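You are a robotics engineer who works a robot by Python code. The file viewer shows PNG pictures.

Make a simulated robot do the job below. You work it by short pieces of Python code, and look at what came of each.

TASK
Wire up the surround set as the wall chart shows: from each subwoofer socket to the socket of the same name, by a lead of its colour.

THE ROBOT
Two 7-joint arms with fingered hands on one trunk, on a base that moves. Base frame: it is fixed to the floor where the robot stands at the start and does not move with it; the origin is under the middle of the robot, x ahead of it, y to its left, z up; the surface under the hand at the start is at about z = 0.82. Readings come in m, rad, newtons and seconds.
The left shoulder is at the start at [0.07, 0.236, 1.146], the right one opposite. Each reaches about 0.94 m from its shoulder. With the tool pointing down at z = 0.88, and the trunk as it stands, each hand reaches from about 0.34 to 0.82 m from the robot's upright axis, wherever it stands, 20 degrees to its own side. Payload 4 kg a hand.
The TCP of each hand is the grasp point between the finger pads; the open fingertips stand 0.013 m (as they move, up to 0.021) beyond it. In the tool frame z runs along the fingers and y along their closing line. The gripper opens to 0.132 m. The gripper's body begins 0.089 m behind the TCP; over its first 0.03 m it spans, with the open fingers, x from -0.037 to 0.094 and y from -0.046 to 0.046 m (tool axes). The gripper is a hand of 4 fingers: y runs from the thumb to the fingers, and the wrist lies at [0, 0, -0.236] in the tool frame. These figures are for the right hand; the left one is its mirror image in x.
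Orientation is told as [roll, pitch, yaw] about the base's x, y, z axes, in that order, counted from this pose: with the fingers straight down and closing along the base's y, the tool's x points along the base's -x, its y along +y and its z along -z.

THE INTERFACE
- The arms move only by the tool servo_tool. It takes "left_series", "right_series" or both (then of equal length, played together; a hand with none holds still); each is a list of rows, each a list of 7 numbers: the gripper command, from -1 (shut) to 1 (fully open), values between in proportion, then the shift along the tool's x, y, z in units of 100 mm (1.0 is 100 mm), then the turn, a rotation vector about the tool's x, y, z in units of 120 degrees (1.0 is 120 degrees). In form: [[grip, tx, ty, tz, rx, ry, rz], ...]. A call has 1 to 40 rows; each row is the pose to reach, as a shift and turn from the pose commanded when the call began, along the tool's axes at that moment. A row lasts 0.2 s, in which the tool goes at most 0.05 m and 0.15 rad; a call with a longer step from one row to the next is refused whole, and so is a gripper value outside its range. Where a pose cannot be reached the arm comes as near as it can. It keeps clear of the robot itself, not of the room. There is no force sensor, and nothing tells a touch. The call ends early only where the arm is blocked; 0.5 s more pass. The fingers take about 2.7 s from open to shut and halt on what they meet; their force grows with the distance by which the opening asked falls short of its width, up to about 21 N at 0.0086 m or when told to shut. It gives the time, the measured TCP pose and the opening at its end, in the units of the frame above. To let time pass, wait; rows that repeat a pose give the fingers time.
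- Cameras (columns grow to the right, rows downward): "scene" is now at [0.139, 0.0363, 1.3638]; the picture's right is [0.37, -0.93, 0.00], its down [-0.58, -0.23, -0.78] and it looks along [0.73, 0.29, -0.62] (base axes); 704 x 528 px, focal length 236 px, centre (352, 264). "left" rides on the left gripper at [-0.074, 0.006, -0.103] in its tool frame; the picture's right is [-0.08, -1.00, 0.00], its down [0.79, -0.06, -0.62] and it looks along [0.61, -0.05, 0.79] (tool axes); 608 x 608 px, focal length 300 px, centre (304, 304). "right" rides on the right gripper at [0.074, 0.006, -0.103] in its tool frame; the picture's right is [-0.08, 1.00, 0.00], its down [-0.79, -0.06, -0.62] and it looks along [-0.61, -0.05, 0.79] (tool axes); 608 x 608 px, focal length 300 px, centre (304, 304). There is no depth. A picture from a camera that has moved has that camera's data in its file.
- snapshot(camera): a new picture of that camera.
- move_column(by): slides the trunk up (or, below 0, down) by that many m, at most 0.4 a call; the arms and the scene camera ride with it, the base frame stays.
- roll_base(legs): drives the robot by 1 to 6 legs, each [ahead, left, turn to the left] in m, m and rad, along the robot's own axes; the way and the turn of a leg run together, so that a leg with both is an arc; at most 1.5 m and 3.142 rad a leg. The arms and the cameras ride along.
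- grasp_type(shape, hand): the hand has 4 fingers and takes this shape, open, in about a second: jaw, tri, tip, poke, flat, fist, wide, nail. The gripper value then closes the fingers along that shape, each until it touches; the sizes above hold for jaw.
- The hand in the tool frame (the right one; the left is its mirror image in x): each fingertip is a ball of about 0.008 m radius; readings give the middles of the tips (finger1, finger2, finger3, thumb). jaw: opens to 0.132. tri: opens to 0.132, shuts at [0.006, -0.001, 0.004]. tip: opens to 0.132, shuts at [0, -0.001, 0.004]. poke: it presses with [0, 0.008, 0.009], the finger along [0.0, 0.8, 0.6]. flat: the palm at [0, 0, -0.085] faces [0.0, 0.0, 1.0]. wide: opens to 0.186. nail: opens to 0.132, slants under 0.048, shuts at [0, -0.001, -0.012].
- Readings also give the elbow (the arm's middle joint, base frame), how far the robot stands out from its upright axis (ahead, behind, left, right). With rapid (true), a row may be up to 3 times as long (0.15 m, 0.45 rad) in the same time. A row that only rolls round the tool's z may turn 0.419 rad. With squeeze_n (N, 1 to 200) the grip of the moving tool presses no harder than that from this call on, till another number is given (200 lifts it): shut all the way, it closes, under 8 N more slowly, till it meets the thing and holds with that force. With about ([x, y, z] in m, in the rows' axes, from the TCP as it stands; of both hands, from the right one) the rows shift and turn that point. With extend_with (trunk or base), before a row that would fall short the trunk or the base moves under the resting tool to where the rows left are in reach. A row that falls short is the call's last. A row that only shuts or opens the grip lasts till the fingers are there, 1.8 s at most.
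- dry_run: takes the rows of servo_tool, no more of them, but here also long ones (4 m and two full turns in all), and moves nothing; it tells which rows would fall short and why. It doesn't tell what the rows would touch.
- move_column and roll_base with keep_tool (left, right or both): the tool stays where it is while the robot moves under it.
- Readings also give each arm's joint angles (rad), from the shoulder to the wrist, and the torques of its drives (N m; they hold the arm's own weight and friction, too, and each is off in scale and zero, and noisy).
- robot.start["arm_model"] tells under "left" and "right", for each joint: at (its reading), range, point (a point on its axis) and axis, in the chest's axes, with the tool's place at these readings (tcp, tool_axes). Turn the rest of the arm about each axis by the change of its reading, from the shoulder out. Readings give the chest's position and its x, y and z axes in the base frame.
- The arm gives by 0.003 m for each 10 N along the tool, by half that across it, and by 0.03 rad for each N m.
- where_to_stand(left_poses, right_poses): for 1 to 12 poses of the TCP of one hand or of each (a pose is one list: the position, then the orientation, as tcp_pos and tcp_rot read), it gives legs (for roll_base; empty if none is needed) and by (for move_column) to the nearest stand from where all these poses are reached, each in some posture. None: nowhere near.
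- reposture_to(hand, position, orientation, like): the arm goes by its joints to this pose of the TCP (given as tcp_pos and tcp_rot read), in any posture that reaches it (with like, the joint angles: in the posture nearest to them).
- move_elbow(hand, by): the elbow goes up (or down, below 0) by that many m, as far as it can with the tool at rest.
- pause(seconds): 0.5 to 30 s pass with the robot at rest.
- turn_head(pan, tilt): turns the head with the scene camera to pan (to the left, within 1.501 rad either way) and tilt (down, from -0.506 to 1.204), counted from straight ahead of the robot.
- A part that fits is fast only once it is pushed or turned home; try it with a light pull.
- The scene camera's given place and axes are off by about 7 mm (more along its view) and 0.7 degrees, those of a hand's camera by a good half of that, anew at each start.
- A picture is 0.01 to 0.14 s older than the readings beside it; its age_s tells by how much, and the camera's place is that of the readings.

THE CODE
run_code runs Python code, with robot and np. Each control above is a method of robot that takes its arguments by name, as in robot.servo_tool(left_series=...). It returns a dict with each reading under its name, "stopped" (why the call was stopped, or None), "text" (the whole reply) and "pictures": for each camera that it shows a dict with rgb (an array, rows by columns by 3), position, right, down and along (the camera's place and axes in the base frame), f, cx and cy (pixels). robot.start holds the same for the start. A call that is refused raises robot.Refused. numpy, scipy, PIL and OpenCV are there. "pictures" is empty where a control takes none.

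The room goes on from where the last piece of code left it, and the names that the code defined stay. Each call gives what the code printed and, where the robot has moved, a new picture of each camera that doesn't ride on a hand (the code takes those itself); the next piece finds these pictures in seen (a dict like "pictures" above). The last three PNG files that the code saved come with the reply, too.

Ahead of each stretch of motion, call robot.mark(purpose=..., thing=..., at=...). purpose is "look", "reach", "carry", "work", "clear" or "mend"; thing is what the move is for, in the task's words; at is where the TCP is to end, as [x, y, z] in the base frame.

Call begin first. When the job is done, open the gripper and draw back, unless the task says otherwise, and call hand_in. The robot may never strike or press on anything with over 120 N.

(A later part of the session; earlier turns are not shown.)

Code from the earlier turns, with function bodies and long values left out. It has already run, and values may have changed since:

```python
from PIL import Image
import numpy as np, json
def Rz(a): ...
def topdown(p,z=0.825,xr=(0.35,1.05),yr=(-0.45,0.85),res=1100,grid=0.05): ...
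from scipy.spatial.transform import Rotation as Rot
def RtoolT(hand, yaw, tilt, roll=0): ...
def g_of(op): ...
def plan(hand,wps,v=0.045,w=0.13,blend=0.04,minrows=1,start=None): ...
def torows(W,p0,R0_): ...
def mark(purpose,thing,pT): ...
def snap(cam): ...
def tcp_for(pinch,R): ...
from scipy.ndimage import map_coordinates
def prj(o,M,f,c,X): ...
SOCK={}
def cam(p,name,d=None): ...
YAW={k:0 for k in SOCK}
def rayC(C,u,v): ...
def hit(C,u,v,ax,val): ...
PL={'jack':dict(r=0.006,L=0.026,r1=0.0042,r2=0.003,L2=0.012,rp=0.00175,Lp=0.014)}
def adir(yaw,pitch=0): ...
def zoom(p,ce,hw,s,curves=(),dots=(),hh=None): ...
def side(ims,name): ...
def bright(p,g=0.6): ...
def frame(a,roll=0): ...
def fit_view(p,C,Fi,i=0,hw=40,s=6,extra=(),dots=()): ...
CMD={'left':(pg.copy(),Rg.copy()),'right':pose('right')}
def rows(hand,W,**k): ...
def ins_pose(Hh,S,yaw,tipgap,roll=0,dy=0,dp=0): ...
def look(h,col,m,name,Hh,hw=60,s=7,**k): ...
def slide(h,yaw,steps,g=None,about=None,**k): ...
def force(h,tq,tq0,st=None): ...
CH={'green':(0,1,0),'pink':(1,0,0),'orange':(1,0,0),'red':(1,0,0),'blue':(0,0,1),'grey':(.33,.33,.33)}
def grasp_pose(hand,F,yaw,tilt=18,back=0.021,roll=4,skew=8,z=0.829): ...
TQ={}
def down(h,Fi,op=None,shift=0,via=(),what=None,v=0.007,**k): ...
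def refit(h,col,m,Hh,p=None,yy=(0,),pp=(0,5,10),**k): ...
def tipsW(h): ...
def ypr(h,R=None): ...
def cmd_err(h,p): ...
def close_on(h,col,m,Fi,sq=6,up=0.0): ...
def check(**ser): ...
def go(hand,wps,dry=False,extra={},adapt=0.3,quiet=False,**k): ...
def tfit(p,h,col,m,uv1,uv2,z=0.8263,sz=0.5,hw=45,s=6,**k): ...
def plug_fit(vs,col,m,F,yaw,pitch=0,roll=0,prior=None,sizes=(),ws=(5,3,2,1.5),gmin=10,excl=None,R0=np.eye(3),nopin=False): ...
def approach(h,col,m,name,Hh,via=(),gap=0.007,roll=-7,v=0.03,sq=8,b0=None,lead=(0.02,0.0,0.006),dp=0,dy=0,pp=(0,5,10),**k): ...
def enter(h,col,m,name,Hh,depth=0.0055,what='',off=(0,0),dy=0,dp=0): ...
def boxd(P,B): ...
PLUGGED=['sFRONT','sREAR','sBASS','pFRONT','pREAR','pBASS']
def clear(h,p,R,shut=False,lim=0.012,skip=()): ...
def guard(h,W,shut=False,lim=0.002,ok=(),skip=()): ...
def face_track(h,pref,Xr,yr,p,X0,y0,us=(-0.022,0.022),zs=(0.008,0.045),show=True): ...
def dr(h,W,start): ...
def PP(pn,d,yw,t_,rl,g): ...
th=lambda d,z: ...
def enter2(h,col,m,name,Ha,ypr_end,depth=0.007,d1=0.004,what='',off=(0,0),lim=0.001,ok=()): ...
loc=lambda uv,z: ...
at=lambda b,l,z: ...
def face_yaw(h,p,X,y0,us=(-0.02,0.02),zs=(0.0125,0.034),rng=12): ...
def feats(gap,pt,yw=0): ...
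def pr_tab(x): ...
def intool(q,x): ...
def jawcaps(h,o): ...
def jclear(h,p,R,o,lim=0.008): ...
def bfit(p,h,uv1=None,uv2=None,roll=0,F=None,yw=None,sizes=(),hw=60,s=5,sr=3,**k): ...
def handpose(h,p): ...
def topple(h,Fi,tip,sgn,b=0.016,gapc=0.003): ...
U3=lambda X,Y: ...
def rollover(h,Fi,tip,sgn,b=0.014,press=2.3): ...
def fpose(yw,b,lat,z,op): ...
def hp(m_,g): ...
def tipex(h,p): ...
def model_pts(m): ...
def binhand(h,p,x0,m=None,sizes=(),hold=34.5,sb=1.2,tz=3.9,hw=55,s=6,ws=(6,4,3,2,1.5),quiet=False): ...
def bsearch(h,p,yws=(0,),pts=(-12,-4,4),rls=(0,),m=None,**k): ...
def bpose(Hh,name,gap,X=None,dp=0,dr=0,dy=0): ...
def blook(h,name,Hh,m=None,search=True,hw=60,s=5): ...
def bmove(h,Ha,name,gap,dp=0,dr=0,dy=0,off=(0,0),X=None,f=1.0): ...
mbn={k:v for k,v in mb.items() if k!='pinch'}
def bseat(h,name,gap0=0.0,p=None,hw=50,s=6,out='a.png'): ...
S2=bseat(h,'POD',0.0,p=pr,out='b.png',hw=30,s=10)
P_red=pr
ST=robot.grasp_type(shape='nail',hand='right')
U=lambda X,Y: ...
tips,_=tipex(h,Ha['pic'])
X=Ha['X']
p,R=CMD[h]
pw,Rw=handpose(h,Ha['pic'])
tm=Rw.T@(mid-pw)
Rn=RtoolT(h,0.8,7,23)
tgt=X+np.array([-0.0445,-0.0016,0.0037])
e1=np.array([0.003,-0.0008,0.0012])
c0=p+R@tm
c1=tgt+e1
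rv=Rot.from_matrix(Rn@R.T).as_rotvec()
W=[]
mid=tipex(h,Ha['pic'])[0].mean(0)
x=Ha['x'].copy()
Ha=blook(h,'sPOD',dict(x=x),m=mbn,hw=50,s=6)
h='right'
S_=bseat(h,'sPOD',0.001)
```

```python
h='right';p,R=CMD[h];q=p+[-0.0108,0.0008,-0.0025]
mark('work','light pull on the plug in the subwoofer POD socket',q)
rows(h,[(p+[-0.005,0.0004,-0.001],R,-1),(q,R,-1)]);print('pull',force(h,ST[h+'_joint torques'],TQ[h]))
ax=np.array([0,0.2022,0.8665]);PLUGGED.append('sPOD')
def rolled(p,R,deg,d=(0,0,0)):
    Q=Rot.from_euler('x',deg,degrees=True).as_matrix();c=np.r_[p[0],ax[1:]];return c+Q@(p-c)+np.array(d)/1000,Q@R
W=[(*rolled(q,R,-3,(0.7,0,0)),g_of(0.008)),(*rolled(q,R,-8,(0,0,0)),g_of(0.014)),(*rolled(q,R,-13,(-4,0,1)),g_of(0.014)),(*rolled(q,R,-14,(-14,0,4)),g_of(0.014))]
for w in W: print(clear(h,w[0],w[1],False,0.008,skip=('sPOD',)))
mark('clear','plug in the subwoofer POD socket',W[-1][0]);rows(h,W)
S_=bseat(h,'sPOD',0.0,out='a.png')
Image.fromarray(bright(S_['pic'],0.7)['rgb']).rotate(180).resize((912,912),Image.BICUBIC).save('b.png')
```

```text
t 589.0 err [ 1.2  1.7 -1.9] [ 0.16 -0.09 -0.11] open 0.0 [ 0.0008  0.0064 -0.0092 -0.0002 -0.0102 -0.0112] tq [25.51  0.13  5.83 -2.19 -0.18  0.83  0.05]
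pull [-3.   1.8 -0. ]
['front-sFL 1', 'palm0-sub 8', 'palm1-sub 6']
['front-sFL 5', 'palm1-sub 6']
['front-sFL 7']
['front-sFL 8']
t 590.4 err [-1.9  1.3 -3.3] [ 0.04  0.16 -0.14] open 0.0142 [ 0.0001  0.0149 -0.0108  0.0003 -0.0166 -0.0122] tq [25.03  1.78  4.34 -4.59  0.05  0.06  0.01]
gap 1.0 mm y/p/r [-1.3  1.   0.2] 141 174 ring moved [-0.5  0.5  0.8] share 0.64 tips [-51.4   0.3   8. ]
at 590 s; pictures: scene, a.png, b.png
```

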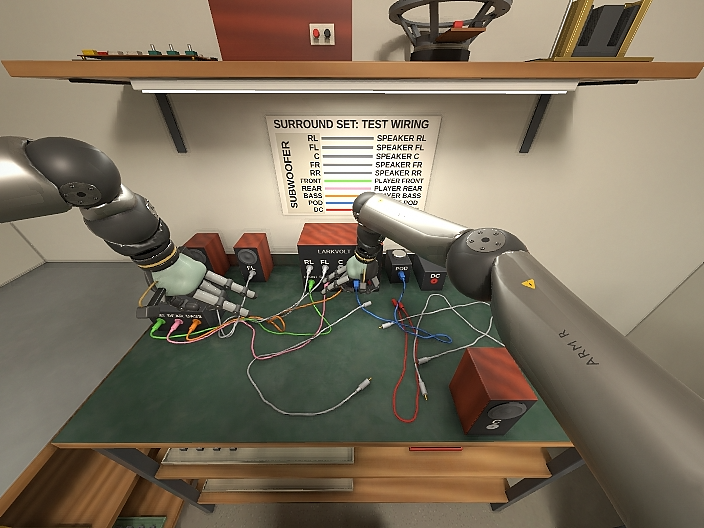

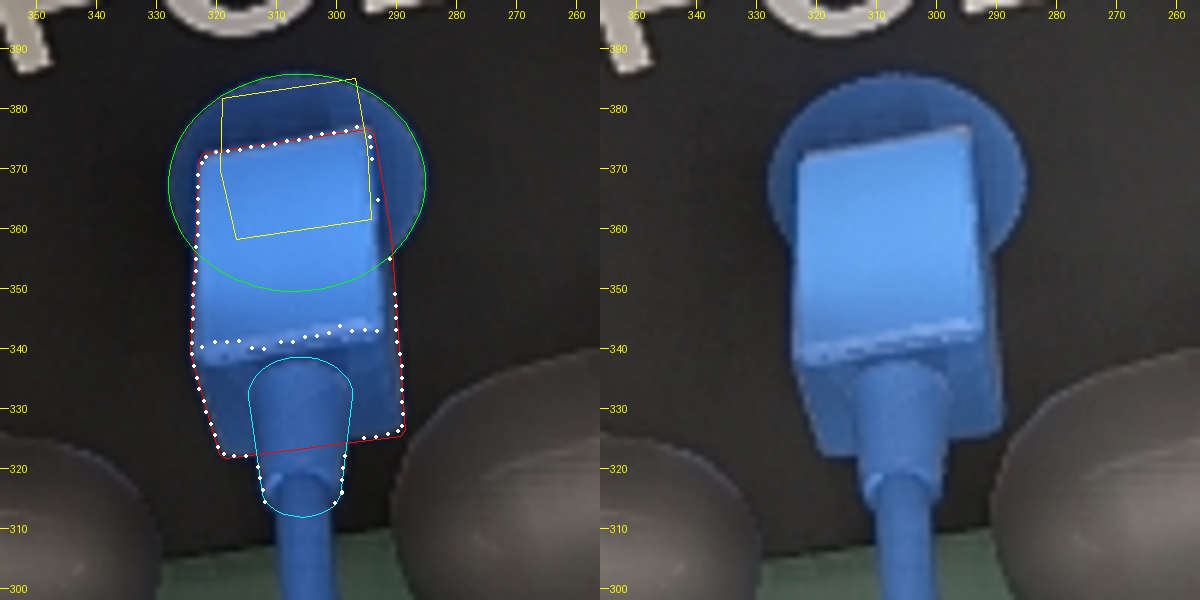

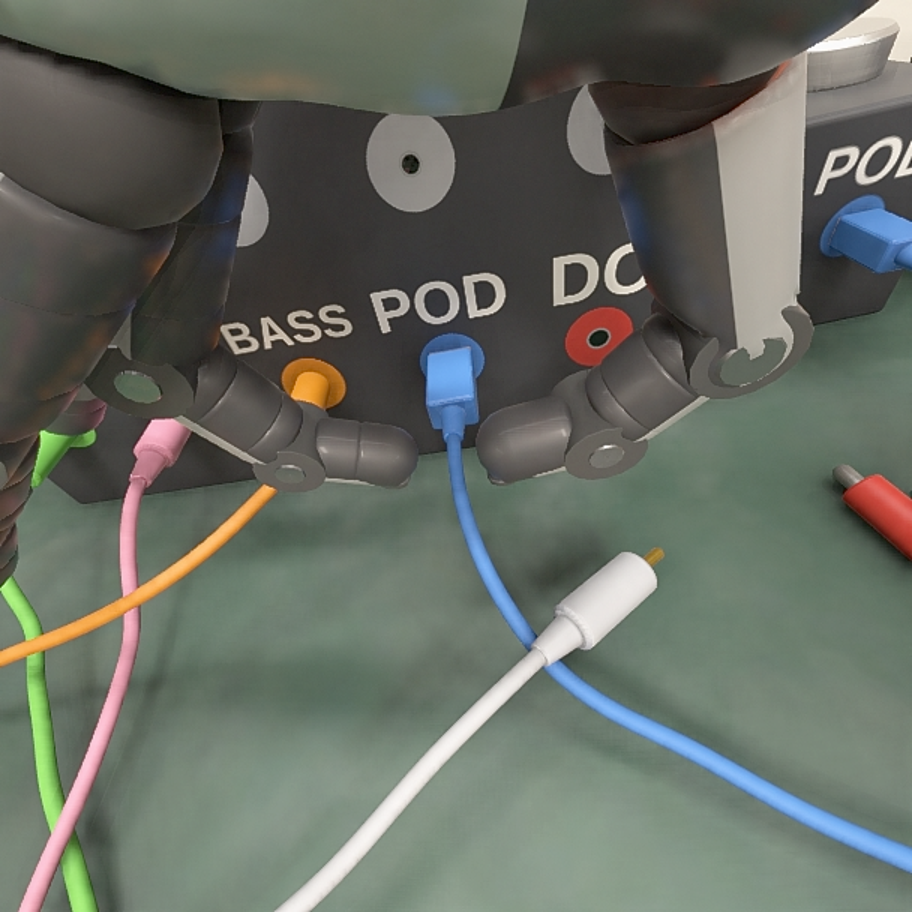

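```python
def frontedge(h,p,X,yaw,hw=0.005):
    C=cam(p,h);I=np.asarray(p['rgb']).astype(float);Sx=frame(adir(yaw));zs=np.arange(0.001,0.013,0.00005);us=np.arange(-hw,hw,0.0003)
    Pw=X+us[None,:,None]*Sx[:,1]+zs[:,None,None]*Sx[:,2];q=prj(*C,Pw.reshape(-1,3));v=map_coordinates(I[...,2],[q[:,1]-.5,q[:,0]-.5],order=3).reshape(len(zs),-1).mean(1)
    g=-np.gradient(v);m1=(zs>0.003)&(zs<0.008);k=np.argmax(g*m1);d=X-C[0]
    return round(zs[k]*1000,2),round(np.degrees(np.arctan2(-d[2],d@Sx[:,0])),1),[int(x) for x in v[::10]]
print(frontedge('right',S_['pic'],S_['X'],0));print(frontedge('right',P_red,S2['X'],4.8))
```

```text
(np.float64(4.8), np.float64(34.2), [226, 224, 222, 220, 218, 215, 210, 182, 123, 91, 97, 101, 102, 106, 109, 113, 115, 117, 112, 91, 60, 37, 34, 32])
(np.float64(4.95), np.float64(44.1), [170, 169, 168, 166, 165, 164, 161, 152, 136, 121, 114, 116, 120, 121, 120, 121, 124, 122, 110, 88, 65, 50, 42, 36])
at 590 s; pictures: none, as the robot has not moved
```

```python
h='right';p,R=CMD[h];C=cam(P_red,h)
for n_,q in dict(r1=((604,893),(609,962)),r2=((640,925),(652,1000))).items():
    A=hit(C,*U(*q[0]),2,0.826);B=hit(C,*U(*q[1]),2,0.826);print(n_,A,np.degrees(np.arctan2(*(A-B)[[1,0]])))
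Rh=RtoolT(h,18,12,4);pg=tcp_for([0.765,0.062,0.915],Rh)
wps=[(p+[-0.016,-0.002,0.008],R,None),(p+[-0.03,-0.03,0.035],R,None),(pg,Rh,None)]
W=plan(h,wps,start=CMD[h],v=0.03,blend=0.015);guard(h,W)
mark('reach','red lead',pg);go(h,wps,v=0.03,blend=0.015)
pr=snap(h);Image.fromarray(bright(pr,0.7)['rgb']).rotate(180).resize((1216,1216),Image.BICUBIC).save('a.png')
ps=snap('scene');topdown(ps,xr=(0.40,0.95),yr=(-0.40,0.50),res=1500).save('b.png')
```

```text
r1 [0.8069 0.0834 0.826 ] 14.675564214870297
r2 [0.7956 0.066  0.826 ] 17.123358848038556
right t 593.2 p [0.7662 0.0665 0.9027] open 0.0142 q [ 1.89  0.44 -1.97  1.31 -1.17  0.3   0.6 ] elb [ 0.47 -0.14  1.24] stopped None
  err [-0.4  1.1 -1.6] [ 0.33  0.4  -0.12] tq [23.06  0.6   7.82 -4.22  0.21 -0.12  0.11]
at 593 s; pictures: scene, a.png, b.png
```

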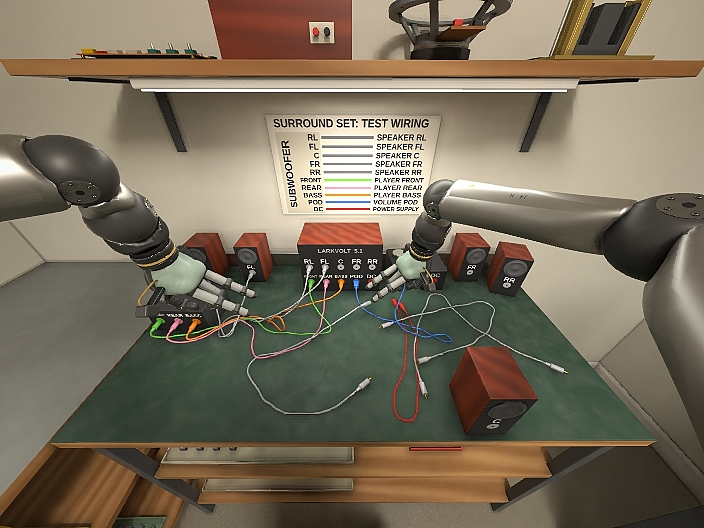

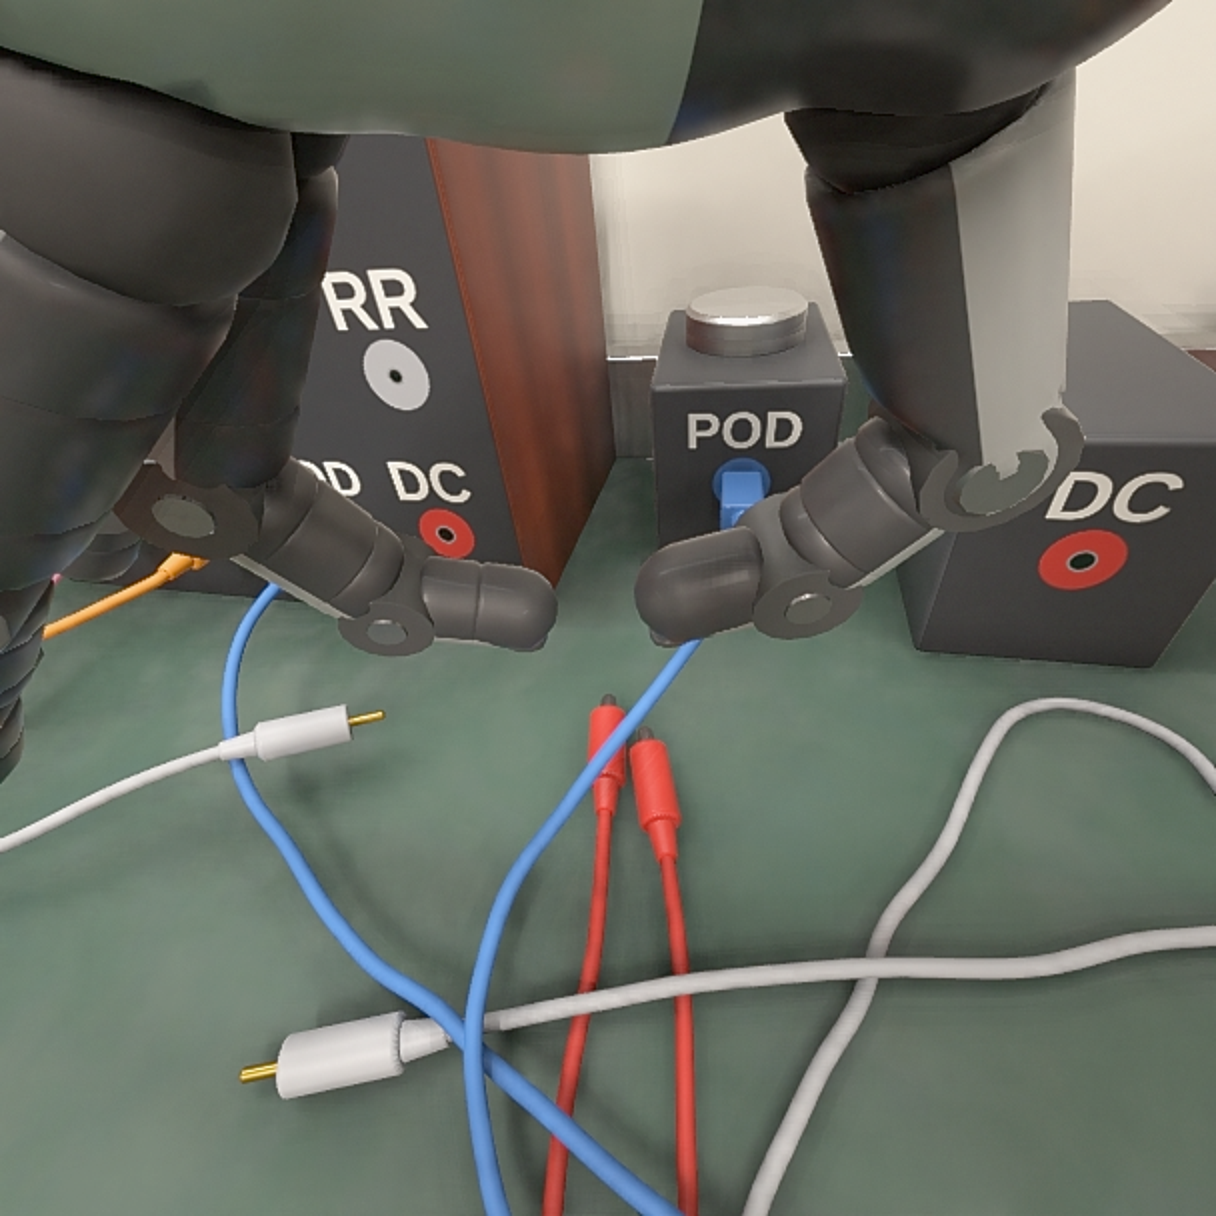

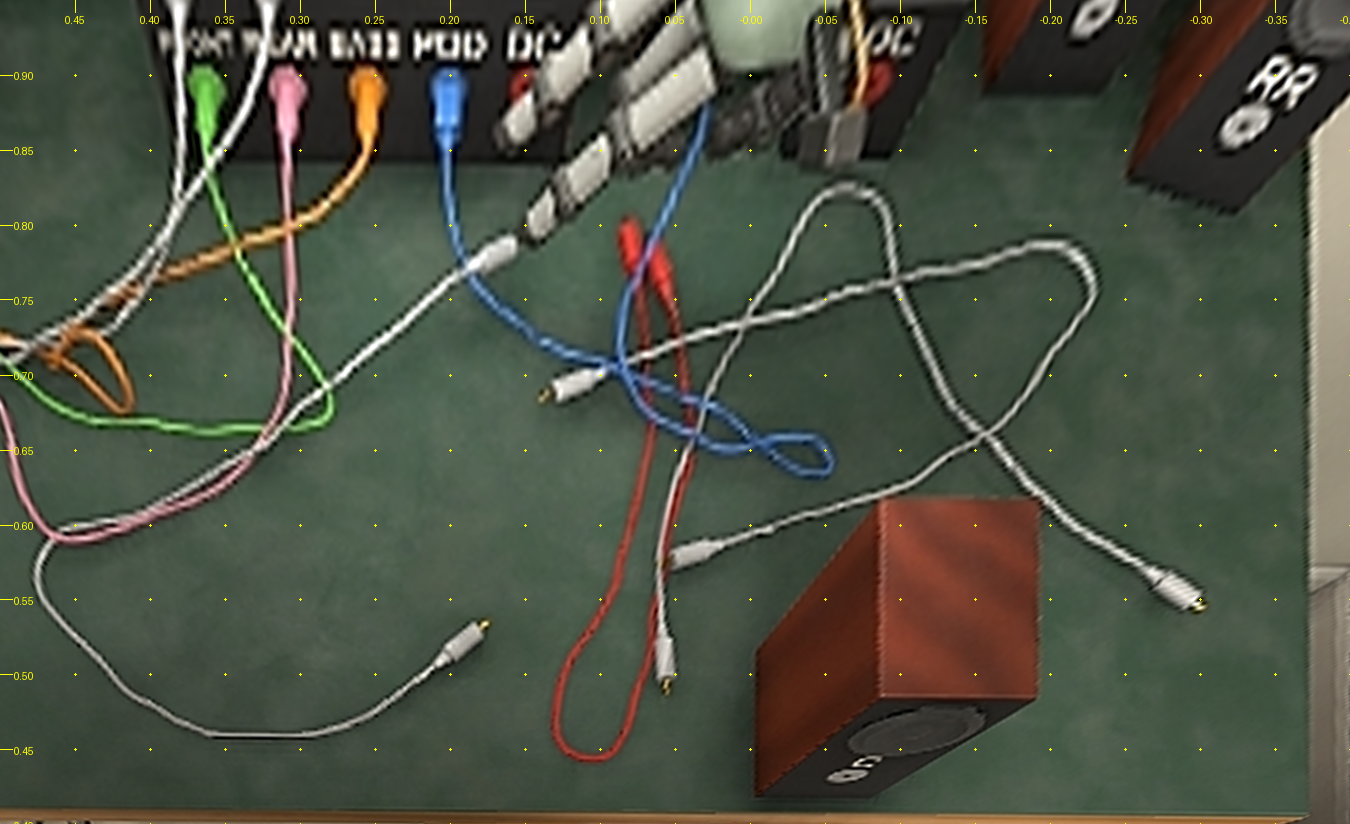

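```python
h='right';mr=dict(PL['dc'],hold=34.5,tz=3.9);print(mr,CH['red'])
R2=tfit(pr,h,'red',mr,U(649,748),U(661,820),z=0.826);R1f=tfit(pr,h,'red',mr,U(609,712),U(607,780),z=0.826)
C1=cam(P_red,h);C2=cam(pr,h)
c1=np.array([U(*q) for q in [(706,745),(697,800),(660,865),(620,935),(580,1000),(545,1055),(530,1110),(526,1170),(527,1210)]])
c1=np.concatenate([np.linspace(a,b,30) for a,b in zip(c1[:-1],c1[1:])])
def tri(Ca,ua,Cb,ub):
    o1,d1=rayC(Ca,*ua);o2,d2=rayC(Cb,*ub);A=np.c_[d1,-d2];t=np.linalg.lstsq(A,o2-o1,rcond=None)[0];P1=o1+d1*t[0];P2=o2+d2*t[1];return (P1+P2)/2,np.linalg.norm(P1-P2)
for q in [(692,648),(650,700),(610,752),(560,815),(515,875),(488,940),(473,1020)]:
    r_=[tri(C2,U(*q),C1,u) for u in c1];k=int(np.argmin([e for _,e in r_]));print(q,r_[k][0].round(3),round(r_[k][1]*1000,1),'z=.84:',hit(C2,*U(*q),2,0.84).round(3))
side([R2['im'],R1f['im']],'a.png')
```

```text
{'r': 0.006, 'L': 0.0265, 'r1': 0.004, 'r2': 0.00287, 'L2': 0.0105, 'rp': 0.00275, 'Lp': 0.009, 'hold': 34.5, 'tz': 3.9} (1, 0, 0)
red [795.6  66.5 826.   19.1   0.2  -0. ] 129 136
red [807.3  82.4 826.1  12.   -0.3   0. ] 96 103
(692, 648) [0.813 0.054 0.856] 0.1 z=.84: [0.83  0.056 0.84 ]
(650, 700) [0.791 0.063 0.857] 0.1 z=.84: [0.805 0.067 0.84 ]
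(610, 752) [0.774 0.071 0.853] 0.1 z=.84: [0.783 0.075 0.84 ]
(560, 815) [0.756 0.081 0.848] 0.2 z=.84: [0.761 0.083 0.84 ]
(515, 875) [0.742 0.09  0.84 ] 0.0 z=.84: [0.743 0.09  0.84 ]
(488, 940) [0.727 0.092 0.838] 0.1 z=.84: [0.727 0.091 0.84 ]
(473, 1020) [0.71  0.087 0.843] 0.0 z=.84: [0.711 0.088 0.84 ]
at 593 s; pictures: a.png
```

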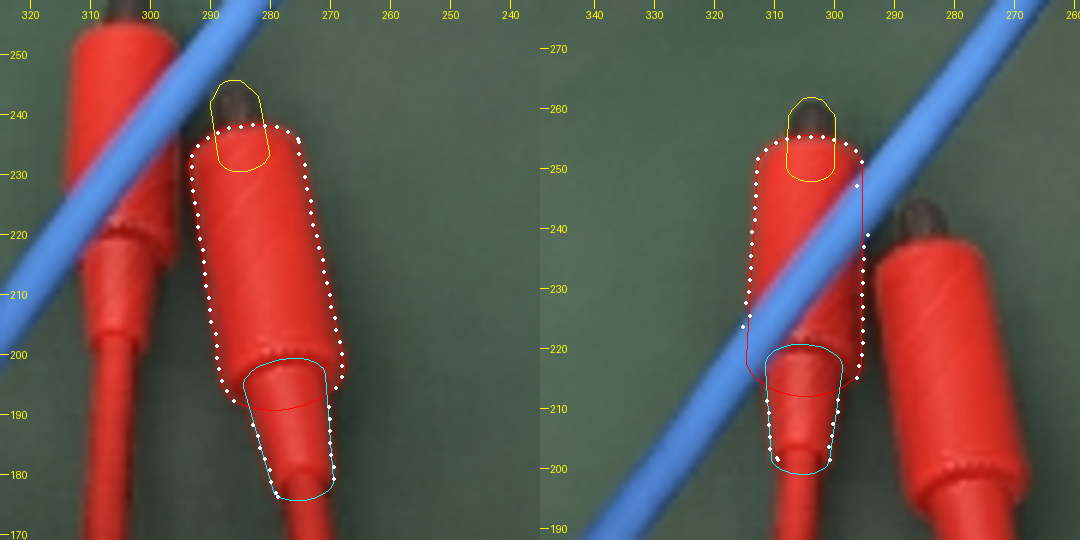

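```python
h='right';gk=dict(tilt=20,roll=11,skew=0,back=0.0355,z=0.8305)
pg,Rg=grasp_pose(h,R2['F'],R2['x'][3],**gk);print(clear(h,pg,Rg,False,0.015))
down(h,R2,op=0.012,via=[(pg+[0.002,-0.012,0.05],None)],what='red lead, right plug',v=0.012,**gk)
pr=snap(h);tips,ex_=tipex(h,pr);print(tips)
Fi=plug_fit([(pr,cam(pr,h))],'red',mr,R2['F'],R2['x'][3],prior=lambda x:[(x[2]-826)/0.5,x[4]/2],excl=ex_);print(Fi['x'].round(1),Fi['n'],Fi['N'],(frame(Fi['R'][:,0]).T@(tips-Fi['F']).T).T*1000)
side([fit_view(pr,cam(pr,h),Fi,0,60,5),zoom(bright(pr,0.7),(304,300),150,2)],'a.png');Fi['pic']=pr;R2b=Fi
```

```text
['thumb-table 0']
  err [-0.2  1.2  1.1] [-0.3  -0.12 -0.24] tq [20.96  0.47  8.   -3.08  0.45 -0.09  0.02]
  tips z [0.8449 0.8348 0.8599 0.831 ]
[[0.7564 0.07   0.8348]
 [0.7659 0.0432 0.831 ]]
[797.4  66.4 826.2  17.5   1.    0. ] 82 92 [[-37.9133  15.7451   9.2949]
 [-36.9723 -12.7184   5.4271]]
at 596 s; pictures: scene, a.png
```

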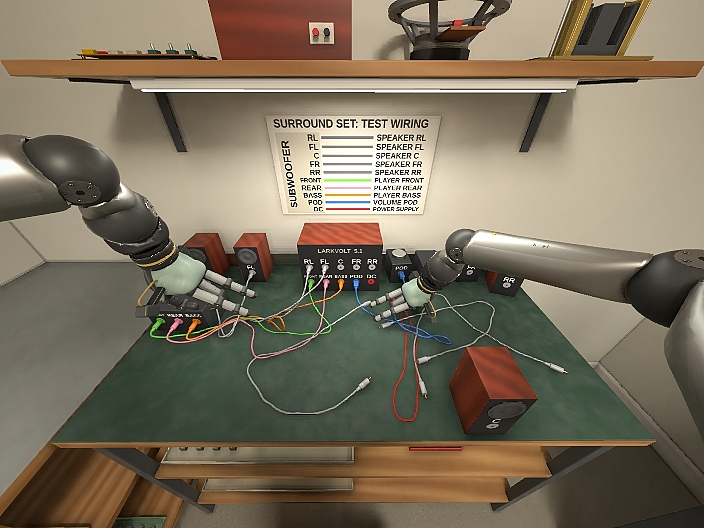

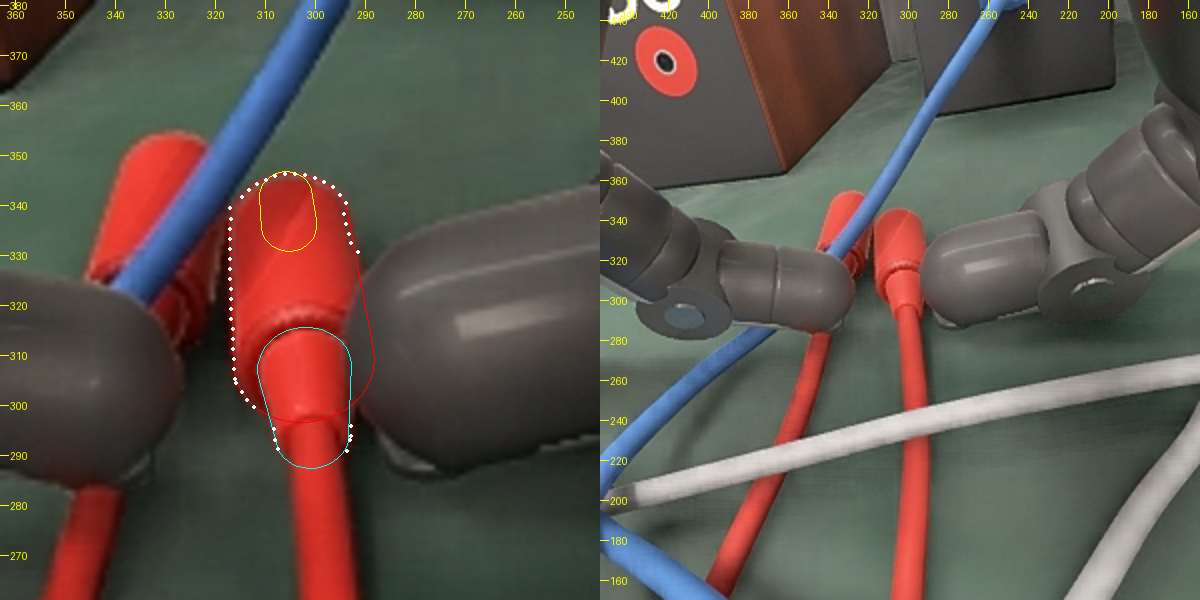

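```python
h='right';slide(h,18,[(1.5,-0.5,-2),(2.6,-0.7,-3.4)]);print(tipsW(h)[[1,3]])
Hr=close_on(h,'red',mr,R2b,sq=7);print(tipsW(h)[[1,3]])
```

```text
t 596.6 err [-0.9  0.4  1.8] [-0.39 -0.2  -0.22] open 0.0114 [-0.0002  0.0143 -0.0101 -0.0004 -0.0137 -0.0134] tq [19.48 -0.68  7.08 -2.86  0.48 -0.24  0.11]
[[0.7591 0.0695 0.8314]
 [0.7673 0.0426 0.8294]]
t 598.2 err [0.4 0.1 3.1] [-0.37 -0.08 -0.26] open 0.0032 [-0.0006  0.0085 -0.0111 -0.0005 -0.0113 -0.0133] tq [18.91 -0.04  7.13 -2.29  0.17 -0.01  0.1 ]
inhand [ 31.8  -1.4  -2.9  -0.3 -19.3  -0. ] b 34.7 tips off [-0.2  3.9] 24 35 sd [0.21 0.1  0.22 1.13 0.3 ]
[[0.7623 0.0636 0.8327]
 [0.7679 0.0445 0.8311]]
at 598 s; pictures: scene, a.png
```

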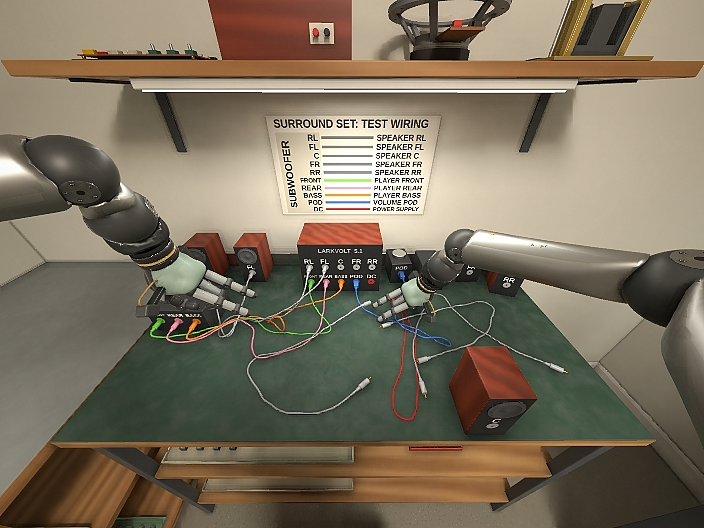

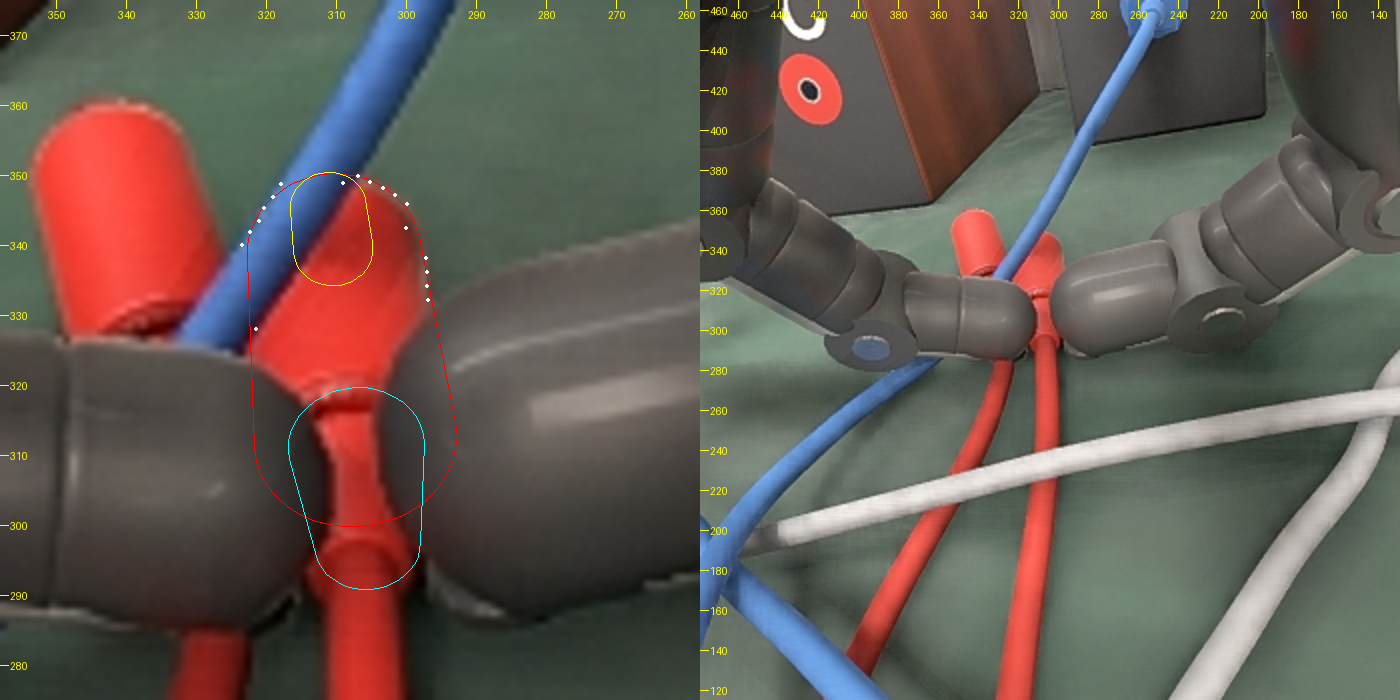

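```python
h='right';p,R=CMD[h];mark('carry','red lead to the power supply',[0.80,-0.06,0.86])
W=[(p+[0,0,0.003],R,-1),(p+[0,0,0.003],R,-1),(p+[0.001,-0.003,0.008],R,-1),(p+[0.002,-0.014,0.013],Rz(np.radians(-4))@R,-1),(p+[0.003,-0.028,0.018],Rz(np.radians(-9))@R,-1)]
rows(h,W,squeeze_n=200)
Hr=refit(h,'red',mr,Hr,pp=(0,6,12));pr=snap(h)
side([Hr['im'],zoom(bright(pr,0.7),(304,300),175,2)],'a.png')
```

```text
t 600.1 err [-1.  -0.1 -0.8] [-0.05 -0.04  0.32] open 0.0 [-0.0004  0.0083 -0.0101 -0.0005 -0.0113 -0.0133] tq [22.91  0.    9.11 -2.68  0.48 -0.23  0.11]
inhand [ 32.1  -0.7  -2.7  -1.6 -18.   -0. ] b 34.9 tips off [-1.7  3.9] 48 64 sd [0.21 0.05 0.2  0.23 0.28]
at 600 s; pictures: scene, a.png
```

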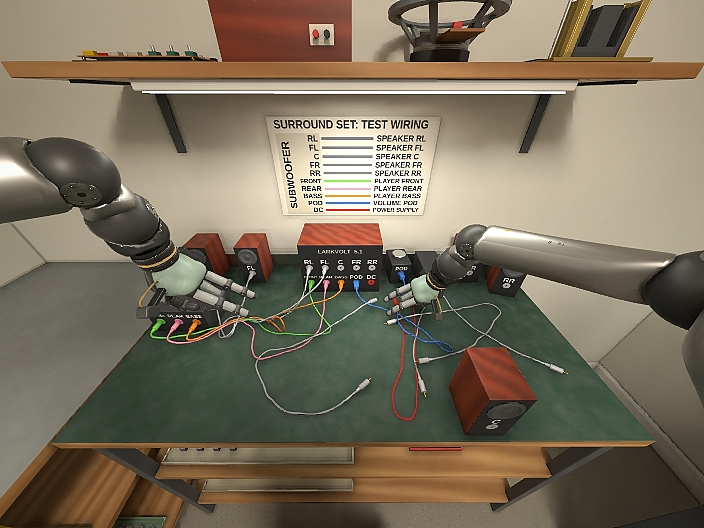

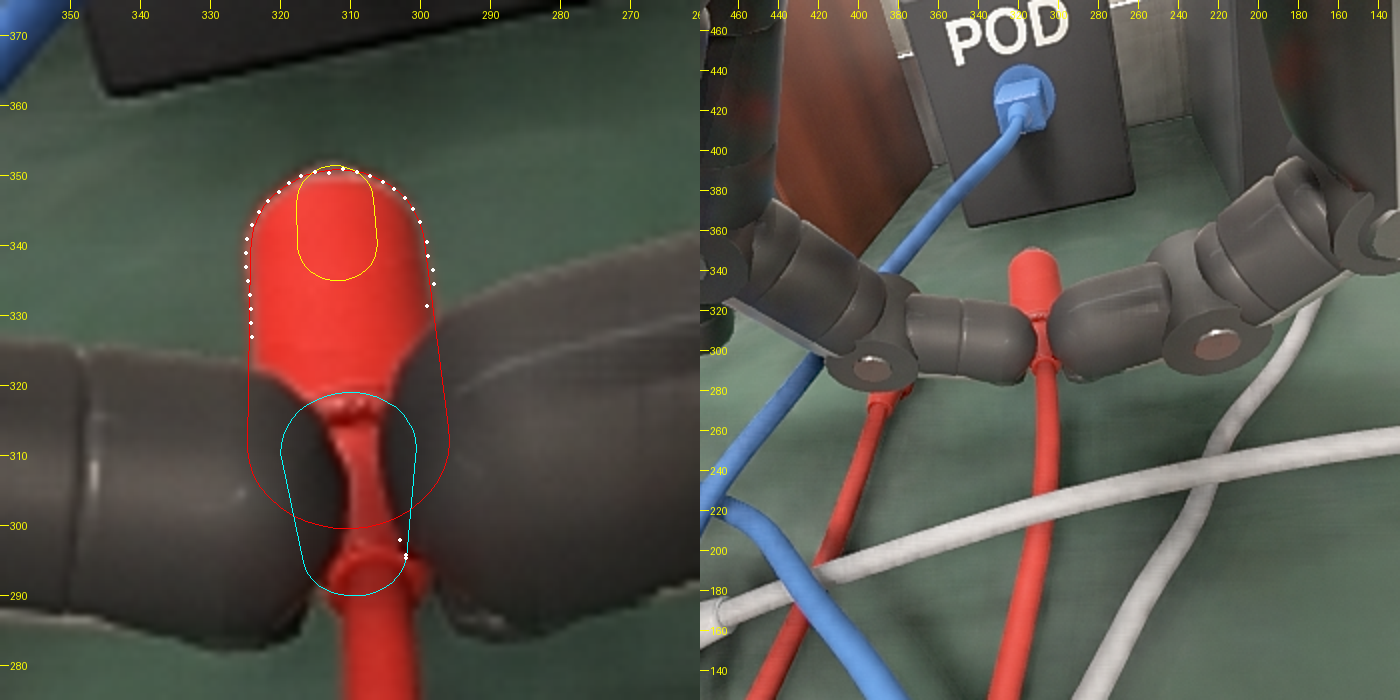

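```python
h='right';SOCK['DC']=np.array([0.8565,-0.0595,0.8655]);YAW['DC']=1.3;p,R=CMD[h]
p1,R1=ins_pose(Hr,SOCK['DC'],YAW['DC'],0.008,roll=11);print(p1,ypr(h,R1))
via=[(np.array([0.771,0.005,0.858]),RtoolT(h,5,20,11))]
W=plan(h,via+[(p1+[-0.02,0,0.004],R1),(p1,R1)],start=CMD[h],v=0.03);guard(h,W,True)
Ha=approach(h,'red',mr,'DC',Hr,via=via,gap=0.008,roll=11,sq=200,lead=(0.02,0,0.004),pp=(0,6,12,18))
print(face_yaw(h,Ha['pic'],Ha['X'],1))
Image.fromarray(bright(Ha['pic'],0.7)['rgb']).rotate(180).resize((912,912),Image.BICUBIC).save('b.png')
```

```text
[ 0.8081 -0.0594  0.8582] [ 2.9 18.3 10.5]
right t 601.7 p [ 0.8086 -0.0587  0.8569] open 0.0003 q [ 1.78  0.68 -1.96  1.24 -1.    0.21  0.61] elb [ 0.44 -0.21  1.2 ] stopped None
  err [ 0.5  0.7 -1.3] [-0.09 -0.06 -0.06] tq [23.18  0.37  8.34 -3.21  0.46 -0.19  0.1 ]
  ypr [ 2.8 18.4 10.4]
inhand [34.   0.7  3.5  2.7 -7.3 -0. ] b 34.7 tips off [-0.7  3.9] 78 83 sd [0.22 0.06 0.21 0.32 0.36]
inhand [34.   0.7  3.5  2.6 -7.3 -0. ] b 34.7 tips off [-0.7  3.9] 78 83 sd [0.22 0.06 0.21 0.32 0.36]
ring [ 0.855  -0.0594  0.8664] share 0.68 | tip->hole by size [ 7.8 -2.6 -7.6] by plane [ 9.3 -2.5 -8.2] plug yaw/pitch [ 2.3 11.5]
1.3765970214391712
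at 602 s; pictures: scene, a.png, b.png
```

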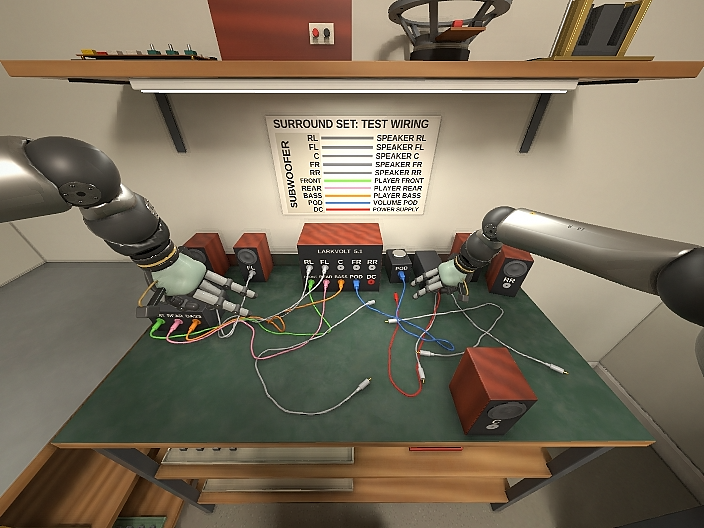

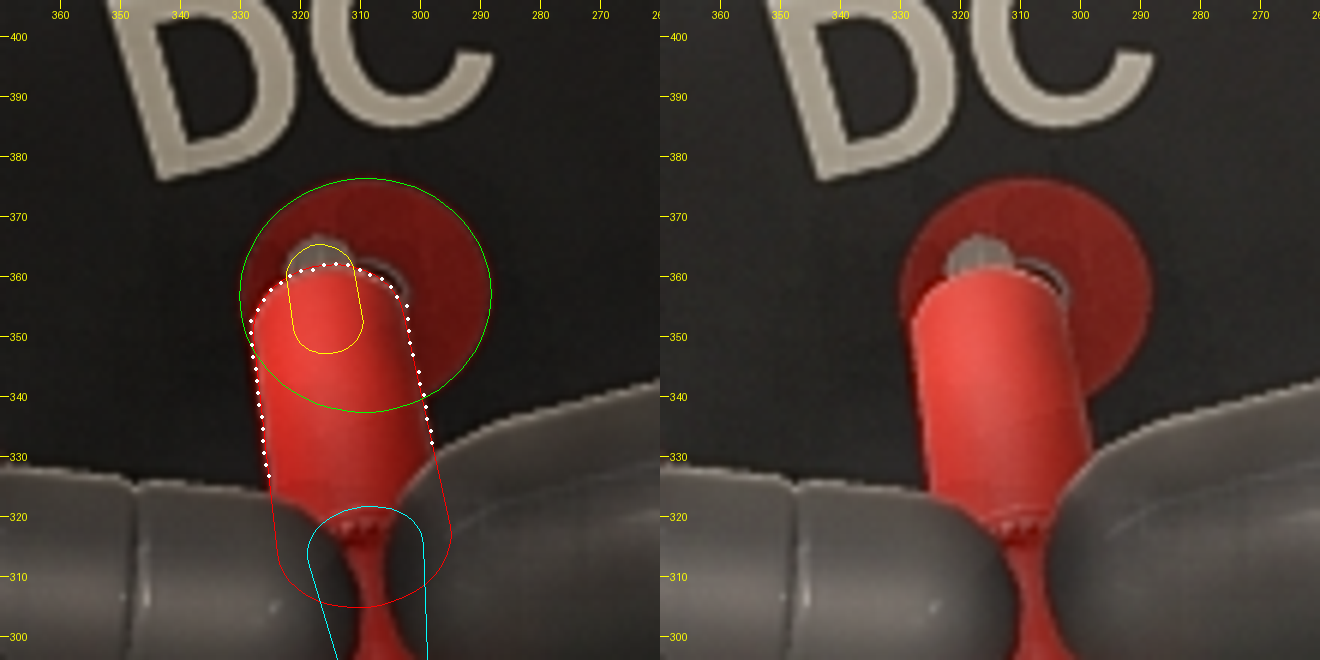

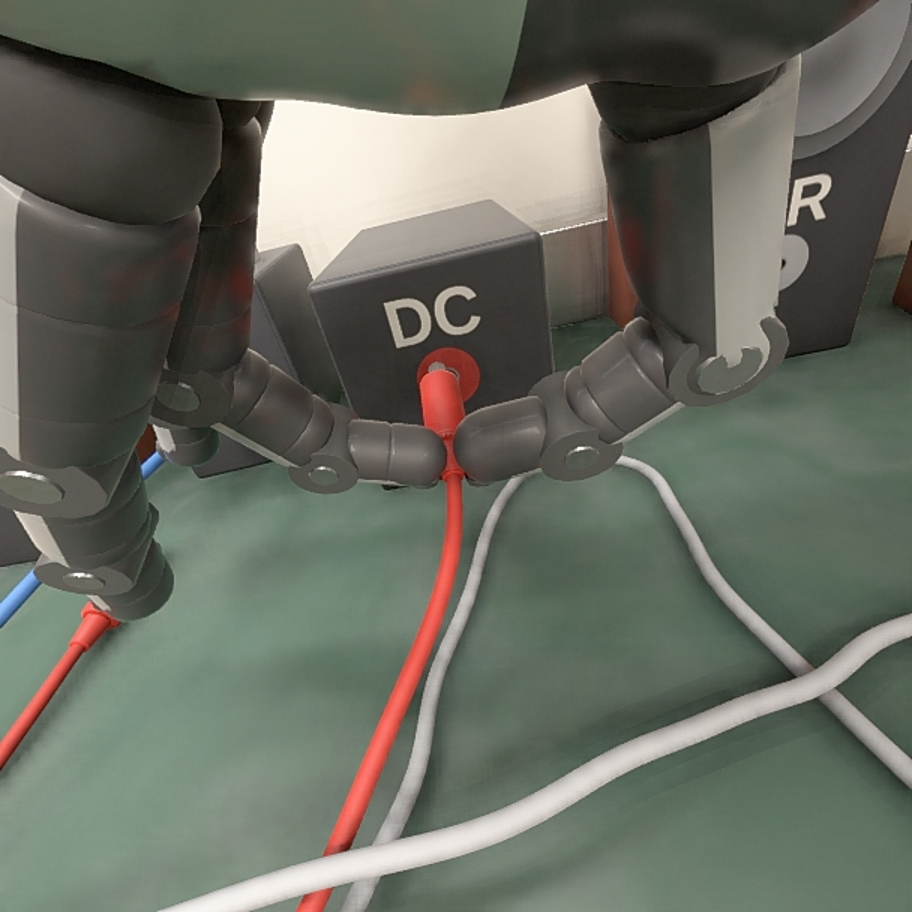

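```python
def rmove(h,Ha,name,gap,dp=0,dy=0,off=(0,0),X=None):
    """round plug: command that brings its axis onto the socket's, tip at the gap"""
    Sx=frame(adir(YAW[name]));X=(0.6*Ha['X']+0.4*Ha['Xp']) if X is None else X;b=Ha['Rp'][:,0];a=adir(YAW[name]+dy,dp)
    c=np.cross(b,a);Q=Rot.from_rotvec(c/np.linalg.norm(c)*np.arcsin(np.linalg.norm(c))).as_matrix();p,R=CMD[h]
    return X+Sx@np.r_[-gap,np.array(off)/1000]-Q@(Ha['tip']-Ha['pw'])+(p-Ha['pw']),Q@R
def closein(h,col,m,name,Ha,gap=0.0035,lim=0.002,ok=(),**k):
    p1,R1=rmove(h,Ha,name,gap,**k);print('  ypr',ypr(h,R1))
    W=plan(h,[(p1,R1,-1)],start=CMD[h],v=0.008,w=0.06);guard(h,W,True,lim=lim,ok=ok);check(**{h+'_series':torows(W,*CMD[h])});rows(h,W)
    return look(h,col,m,name,refit(h,col,m,Ha,pp=(-3,0,4)),ws=(3,2,1.5))
h='right';Ha=closein(h,'red',mr,'DC',Ha,dp=-0.5)
```

```text
ypr [-1.7  6.1 10.3]
t 603.7 err [-0.8  1.4 -0.9] [-0.06 -0.37 -0.13] open 0.0003 [-0.0004  0.0083 -0.0101 -0.0005 -0.0113 -0.0133] tq [25.06  0.78  6.15 -4.45  0.28 -0.04  0.1 ]
inhand [34.1  0.5  4.4  1.7 -5.8 -0. ] b 34.7 tips off [-1.   3.9] 77 81 sd [0.21 0.06 0.2  0.27 0.35]
inhand [34.1  0.5  4.4  1.8 -5.7 -0. ] b 34.6 tips off [-0.9  3.9] 77 83 sd [0.2  0.06 0.2  0.27 0.34]
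ring [ 0.8566 -0.0584  0.8661] share 0.75 | tip->hole by size [ 3.4  1.3 -0. ] by plane [3.3 1.3 0. ] plug yaw/pitch [-1.4  1.2]
at 604 s; pictures: scene, a.png
```

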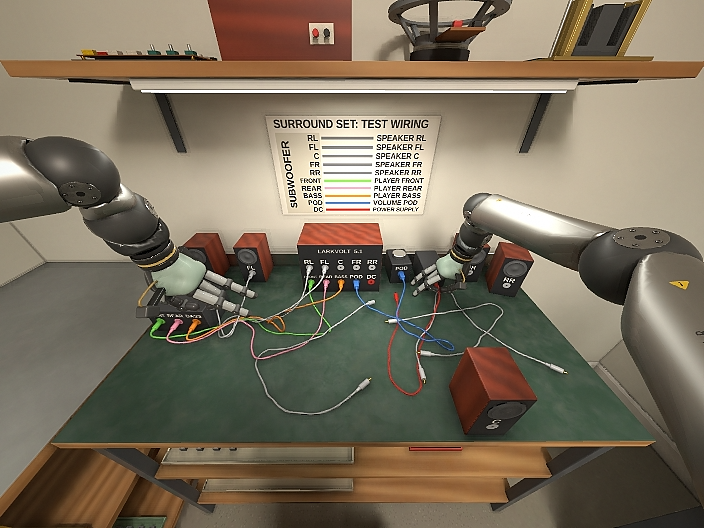

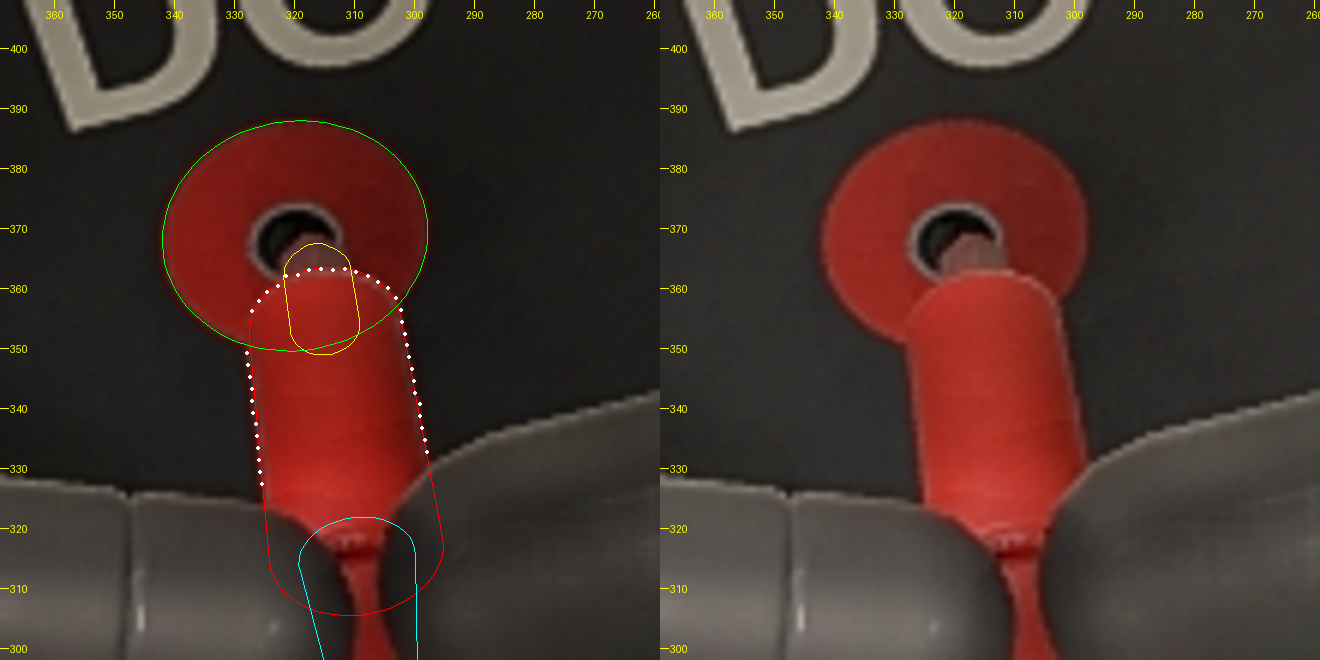

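```python
h='right';P_dc0=Ha['pic'];X_dc0=Ha['X'].copy()
He=enter(h,'red',mr,'DC',Ha,depth=0.0055,what='red plug into the power supply',off=(0,-0.3));print(cmd_err(h,He['pic'])*1000)
```

```text
t 605.8 err [-1.1  0.3 -0.4] [0.08 0.04 0.05] open 0.0002 [-0.0004  0.0083 -0.0101 -0.0005 -0.0113 -0.0133] tq [26.93 -0.27  4.78 -6.89  1.   -0.25  0.04]
  force [ 2.7 -0.8  2.4]
inhand [33.9  0.5  3.2  1.7 -7.8 -0. ] b 34.7 tips off [-1.   3.9] 68 74 sd [0.22 0.06 0.22 0.32 0.36]
inhand [33.9  0.6  3.2  1.8 -7.7 -0. ] b 34.7 tips off [-1.1  3.9] 73 77 sd [0.22 0.06 0.21 0.32 0.35]
ring [ 0.8564 -0.0598  0.8652] share 0.76 | tip->hole by size [-4.  -0.2  2.4] by plane [-3.8 -0.1  2.3] plug yaw/pitch [ 0.6 -2.4]
[ 1.752  -0.429   2.1625]
at 606 s; pictures: scene, a.png
```

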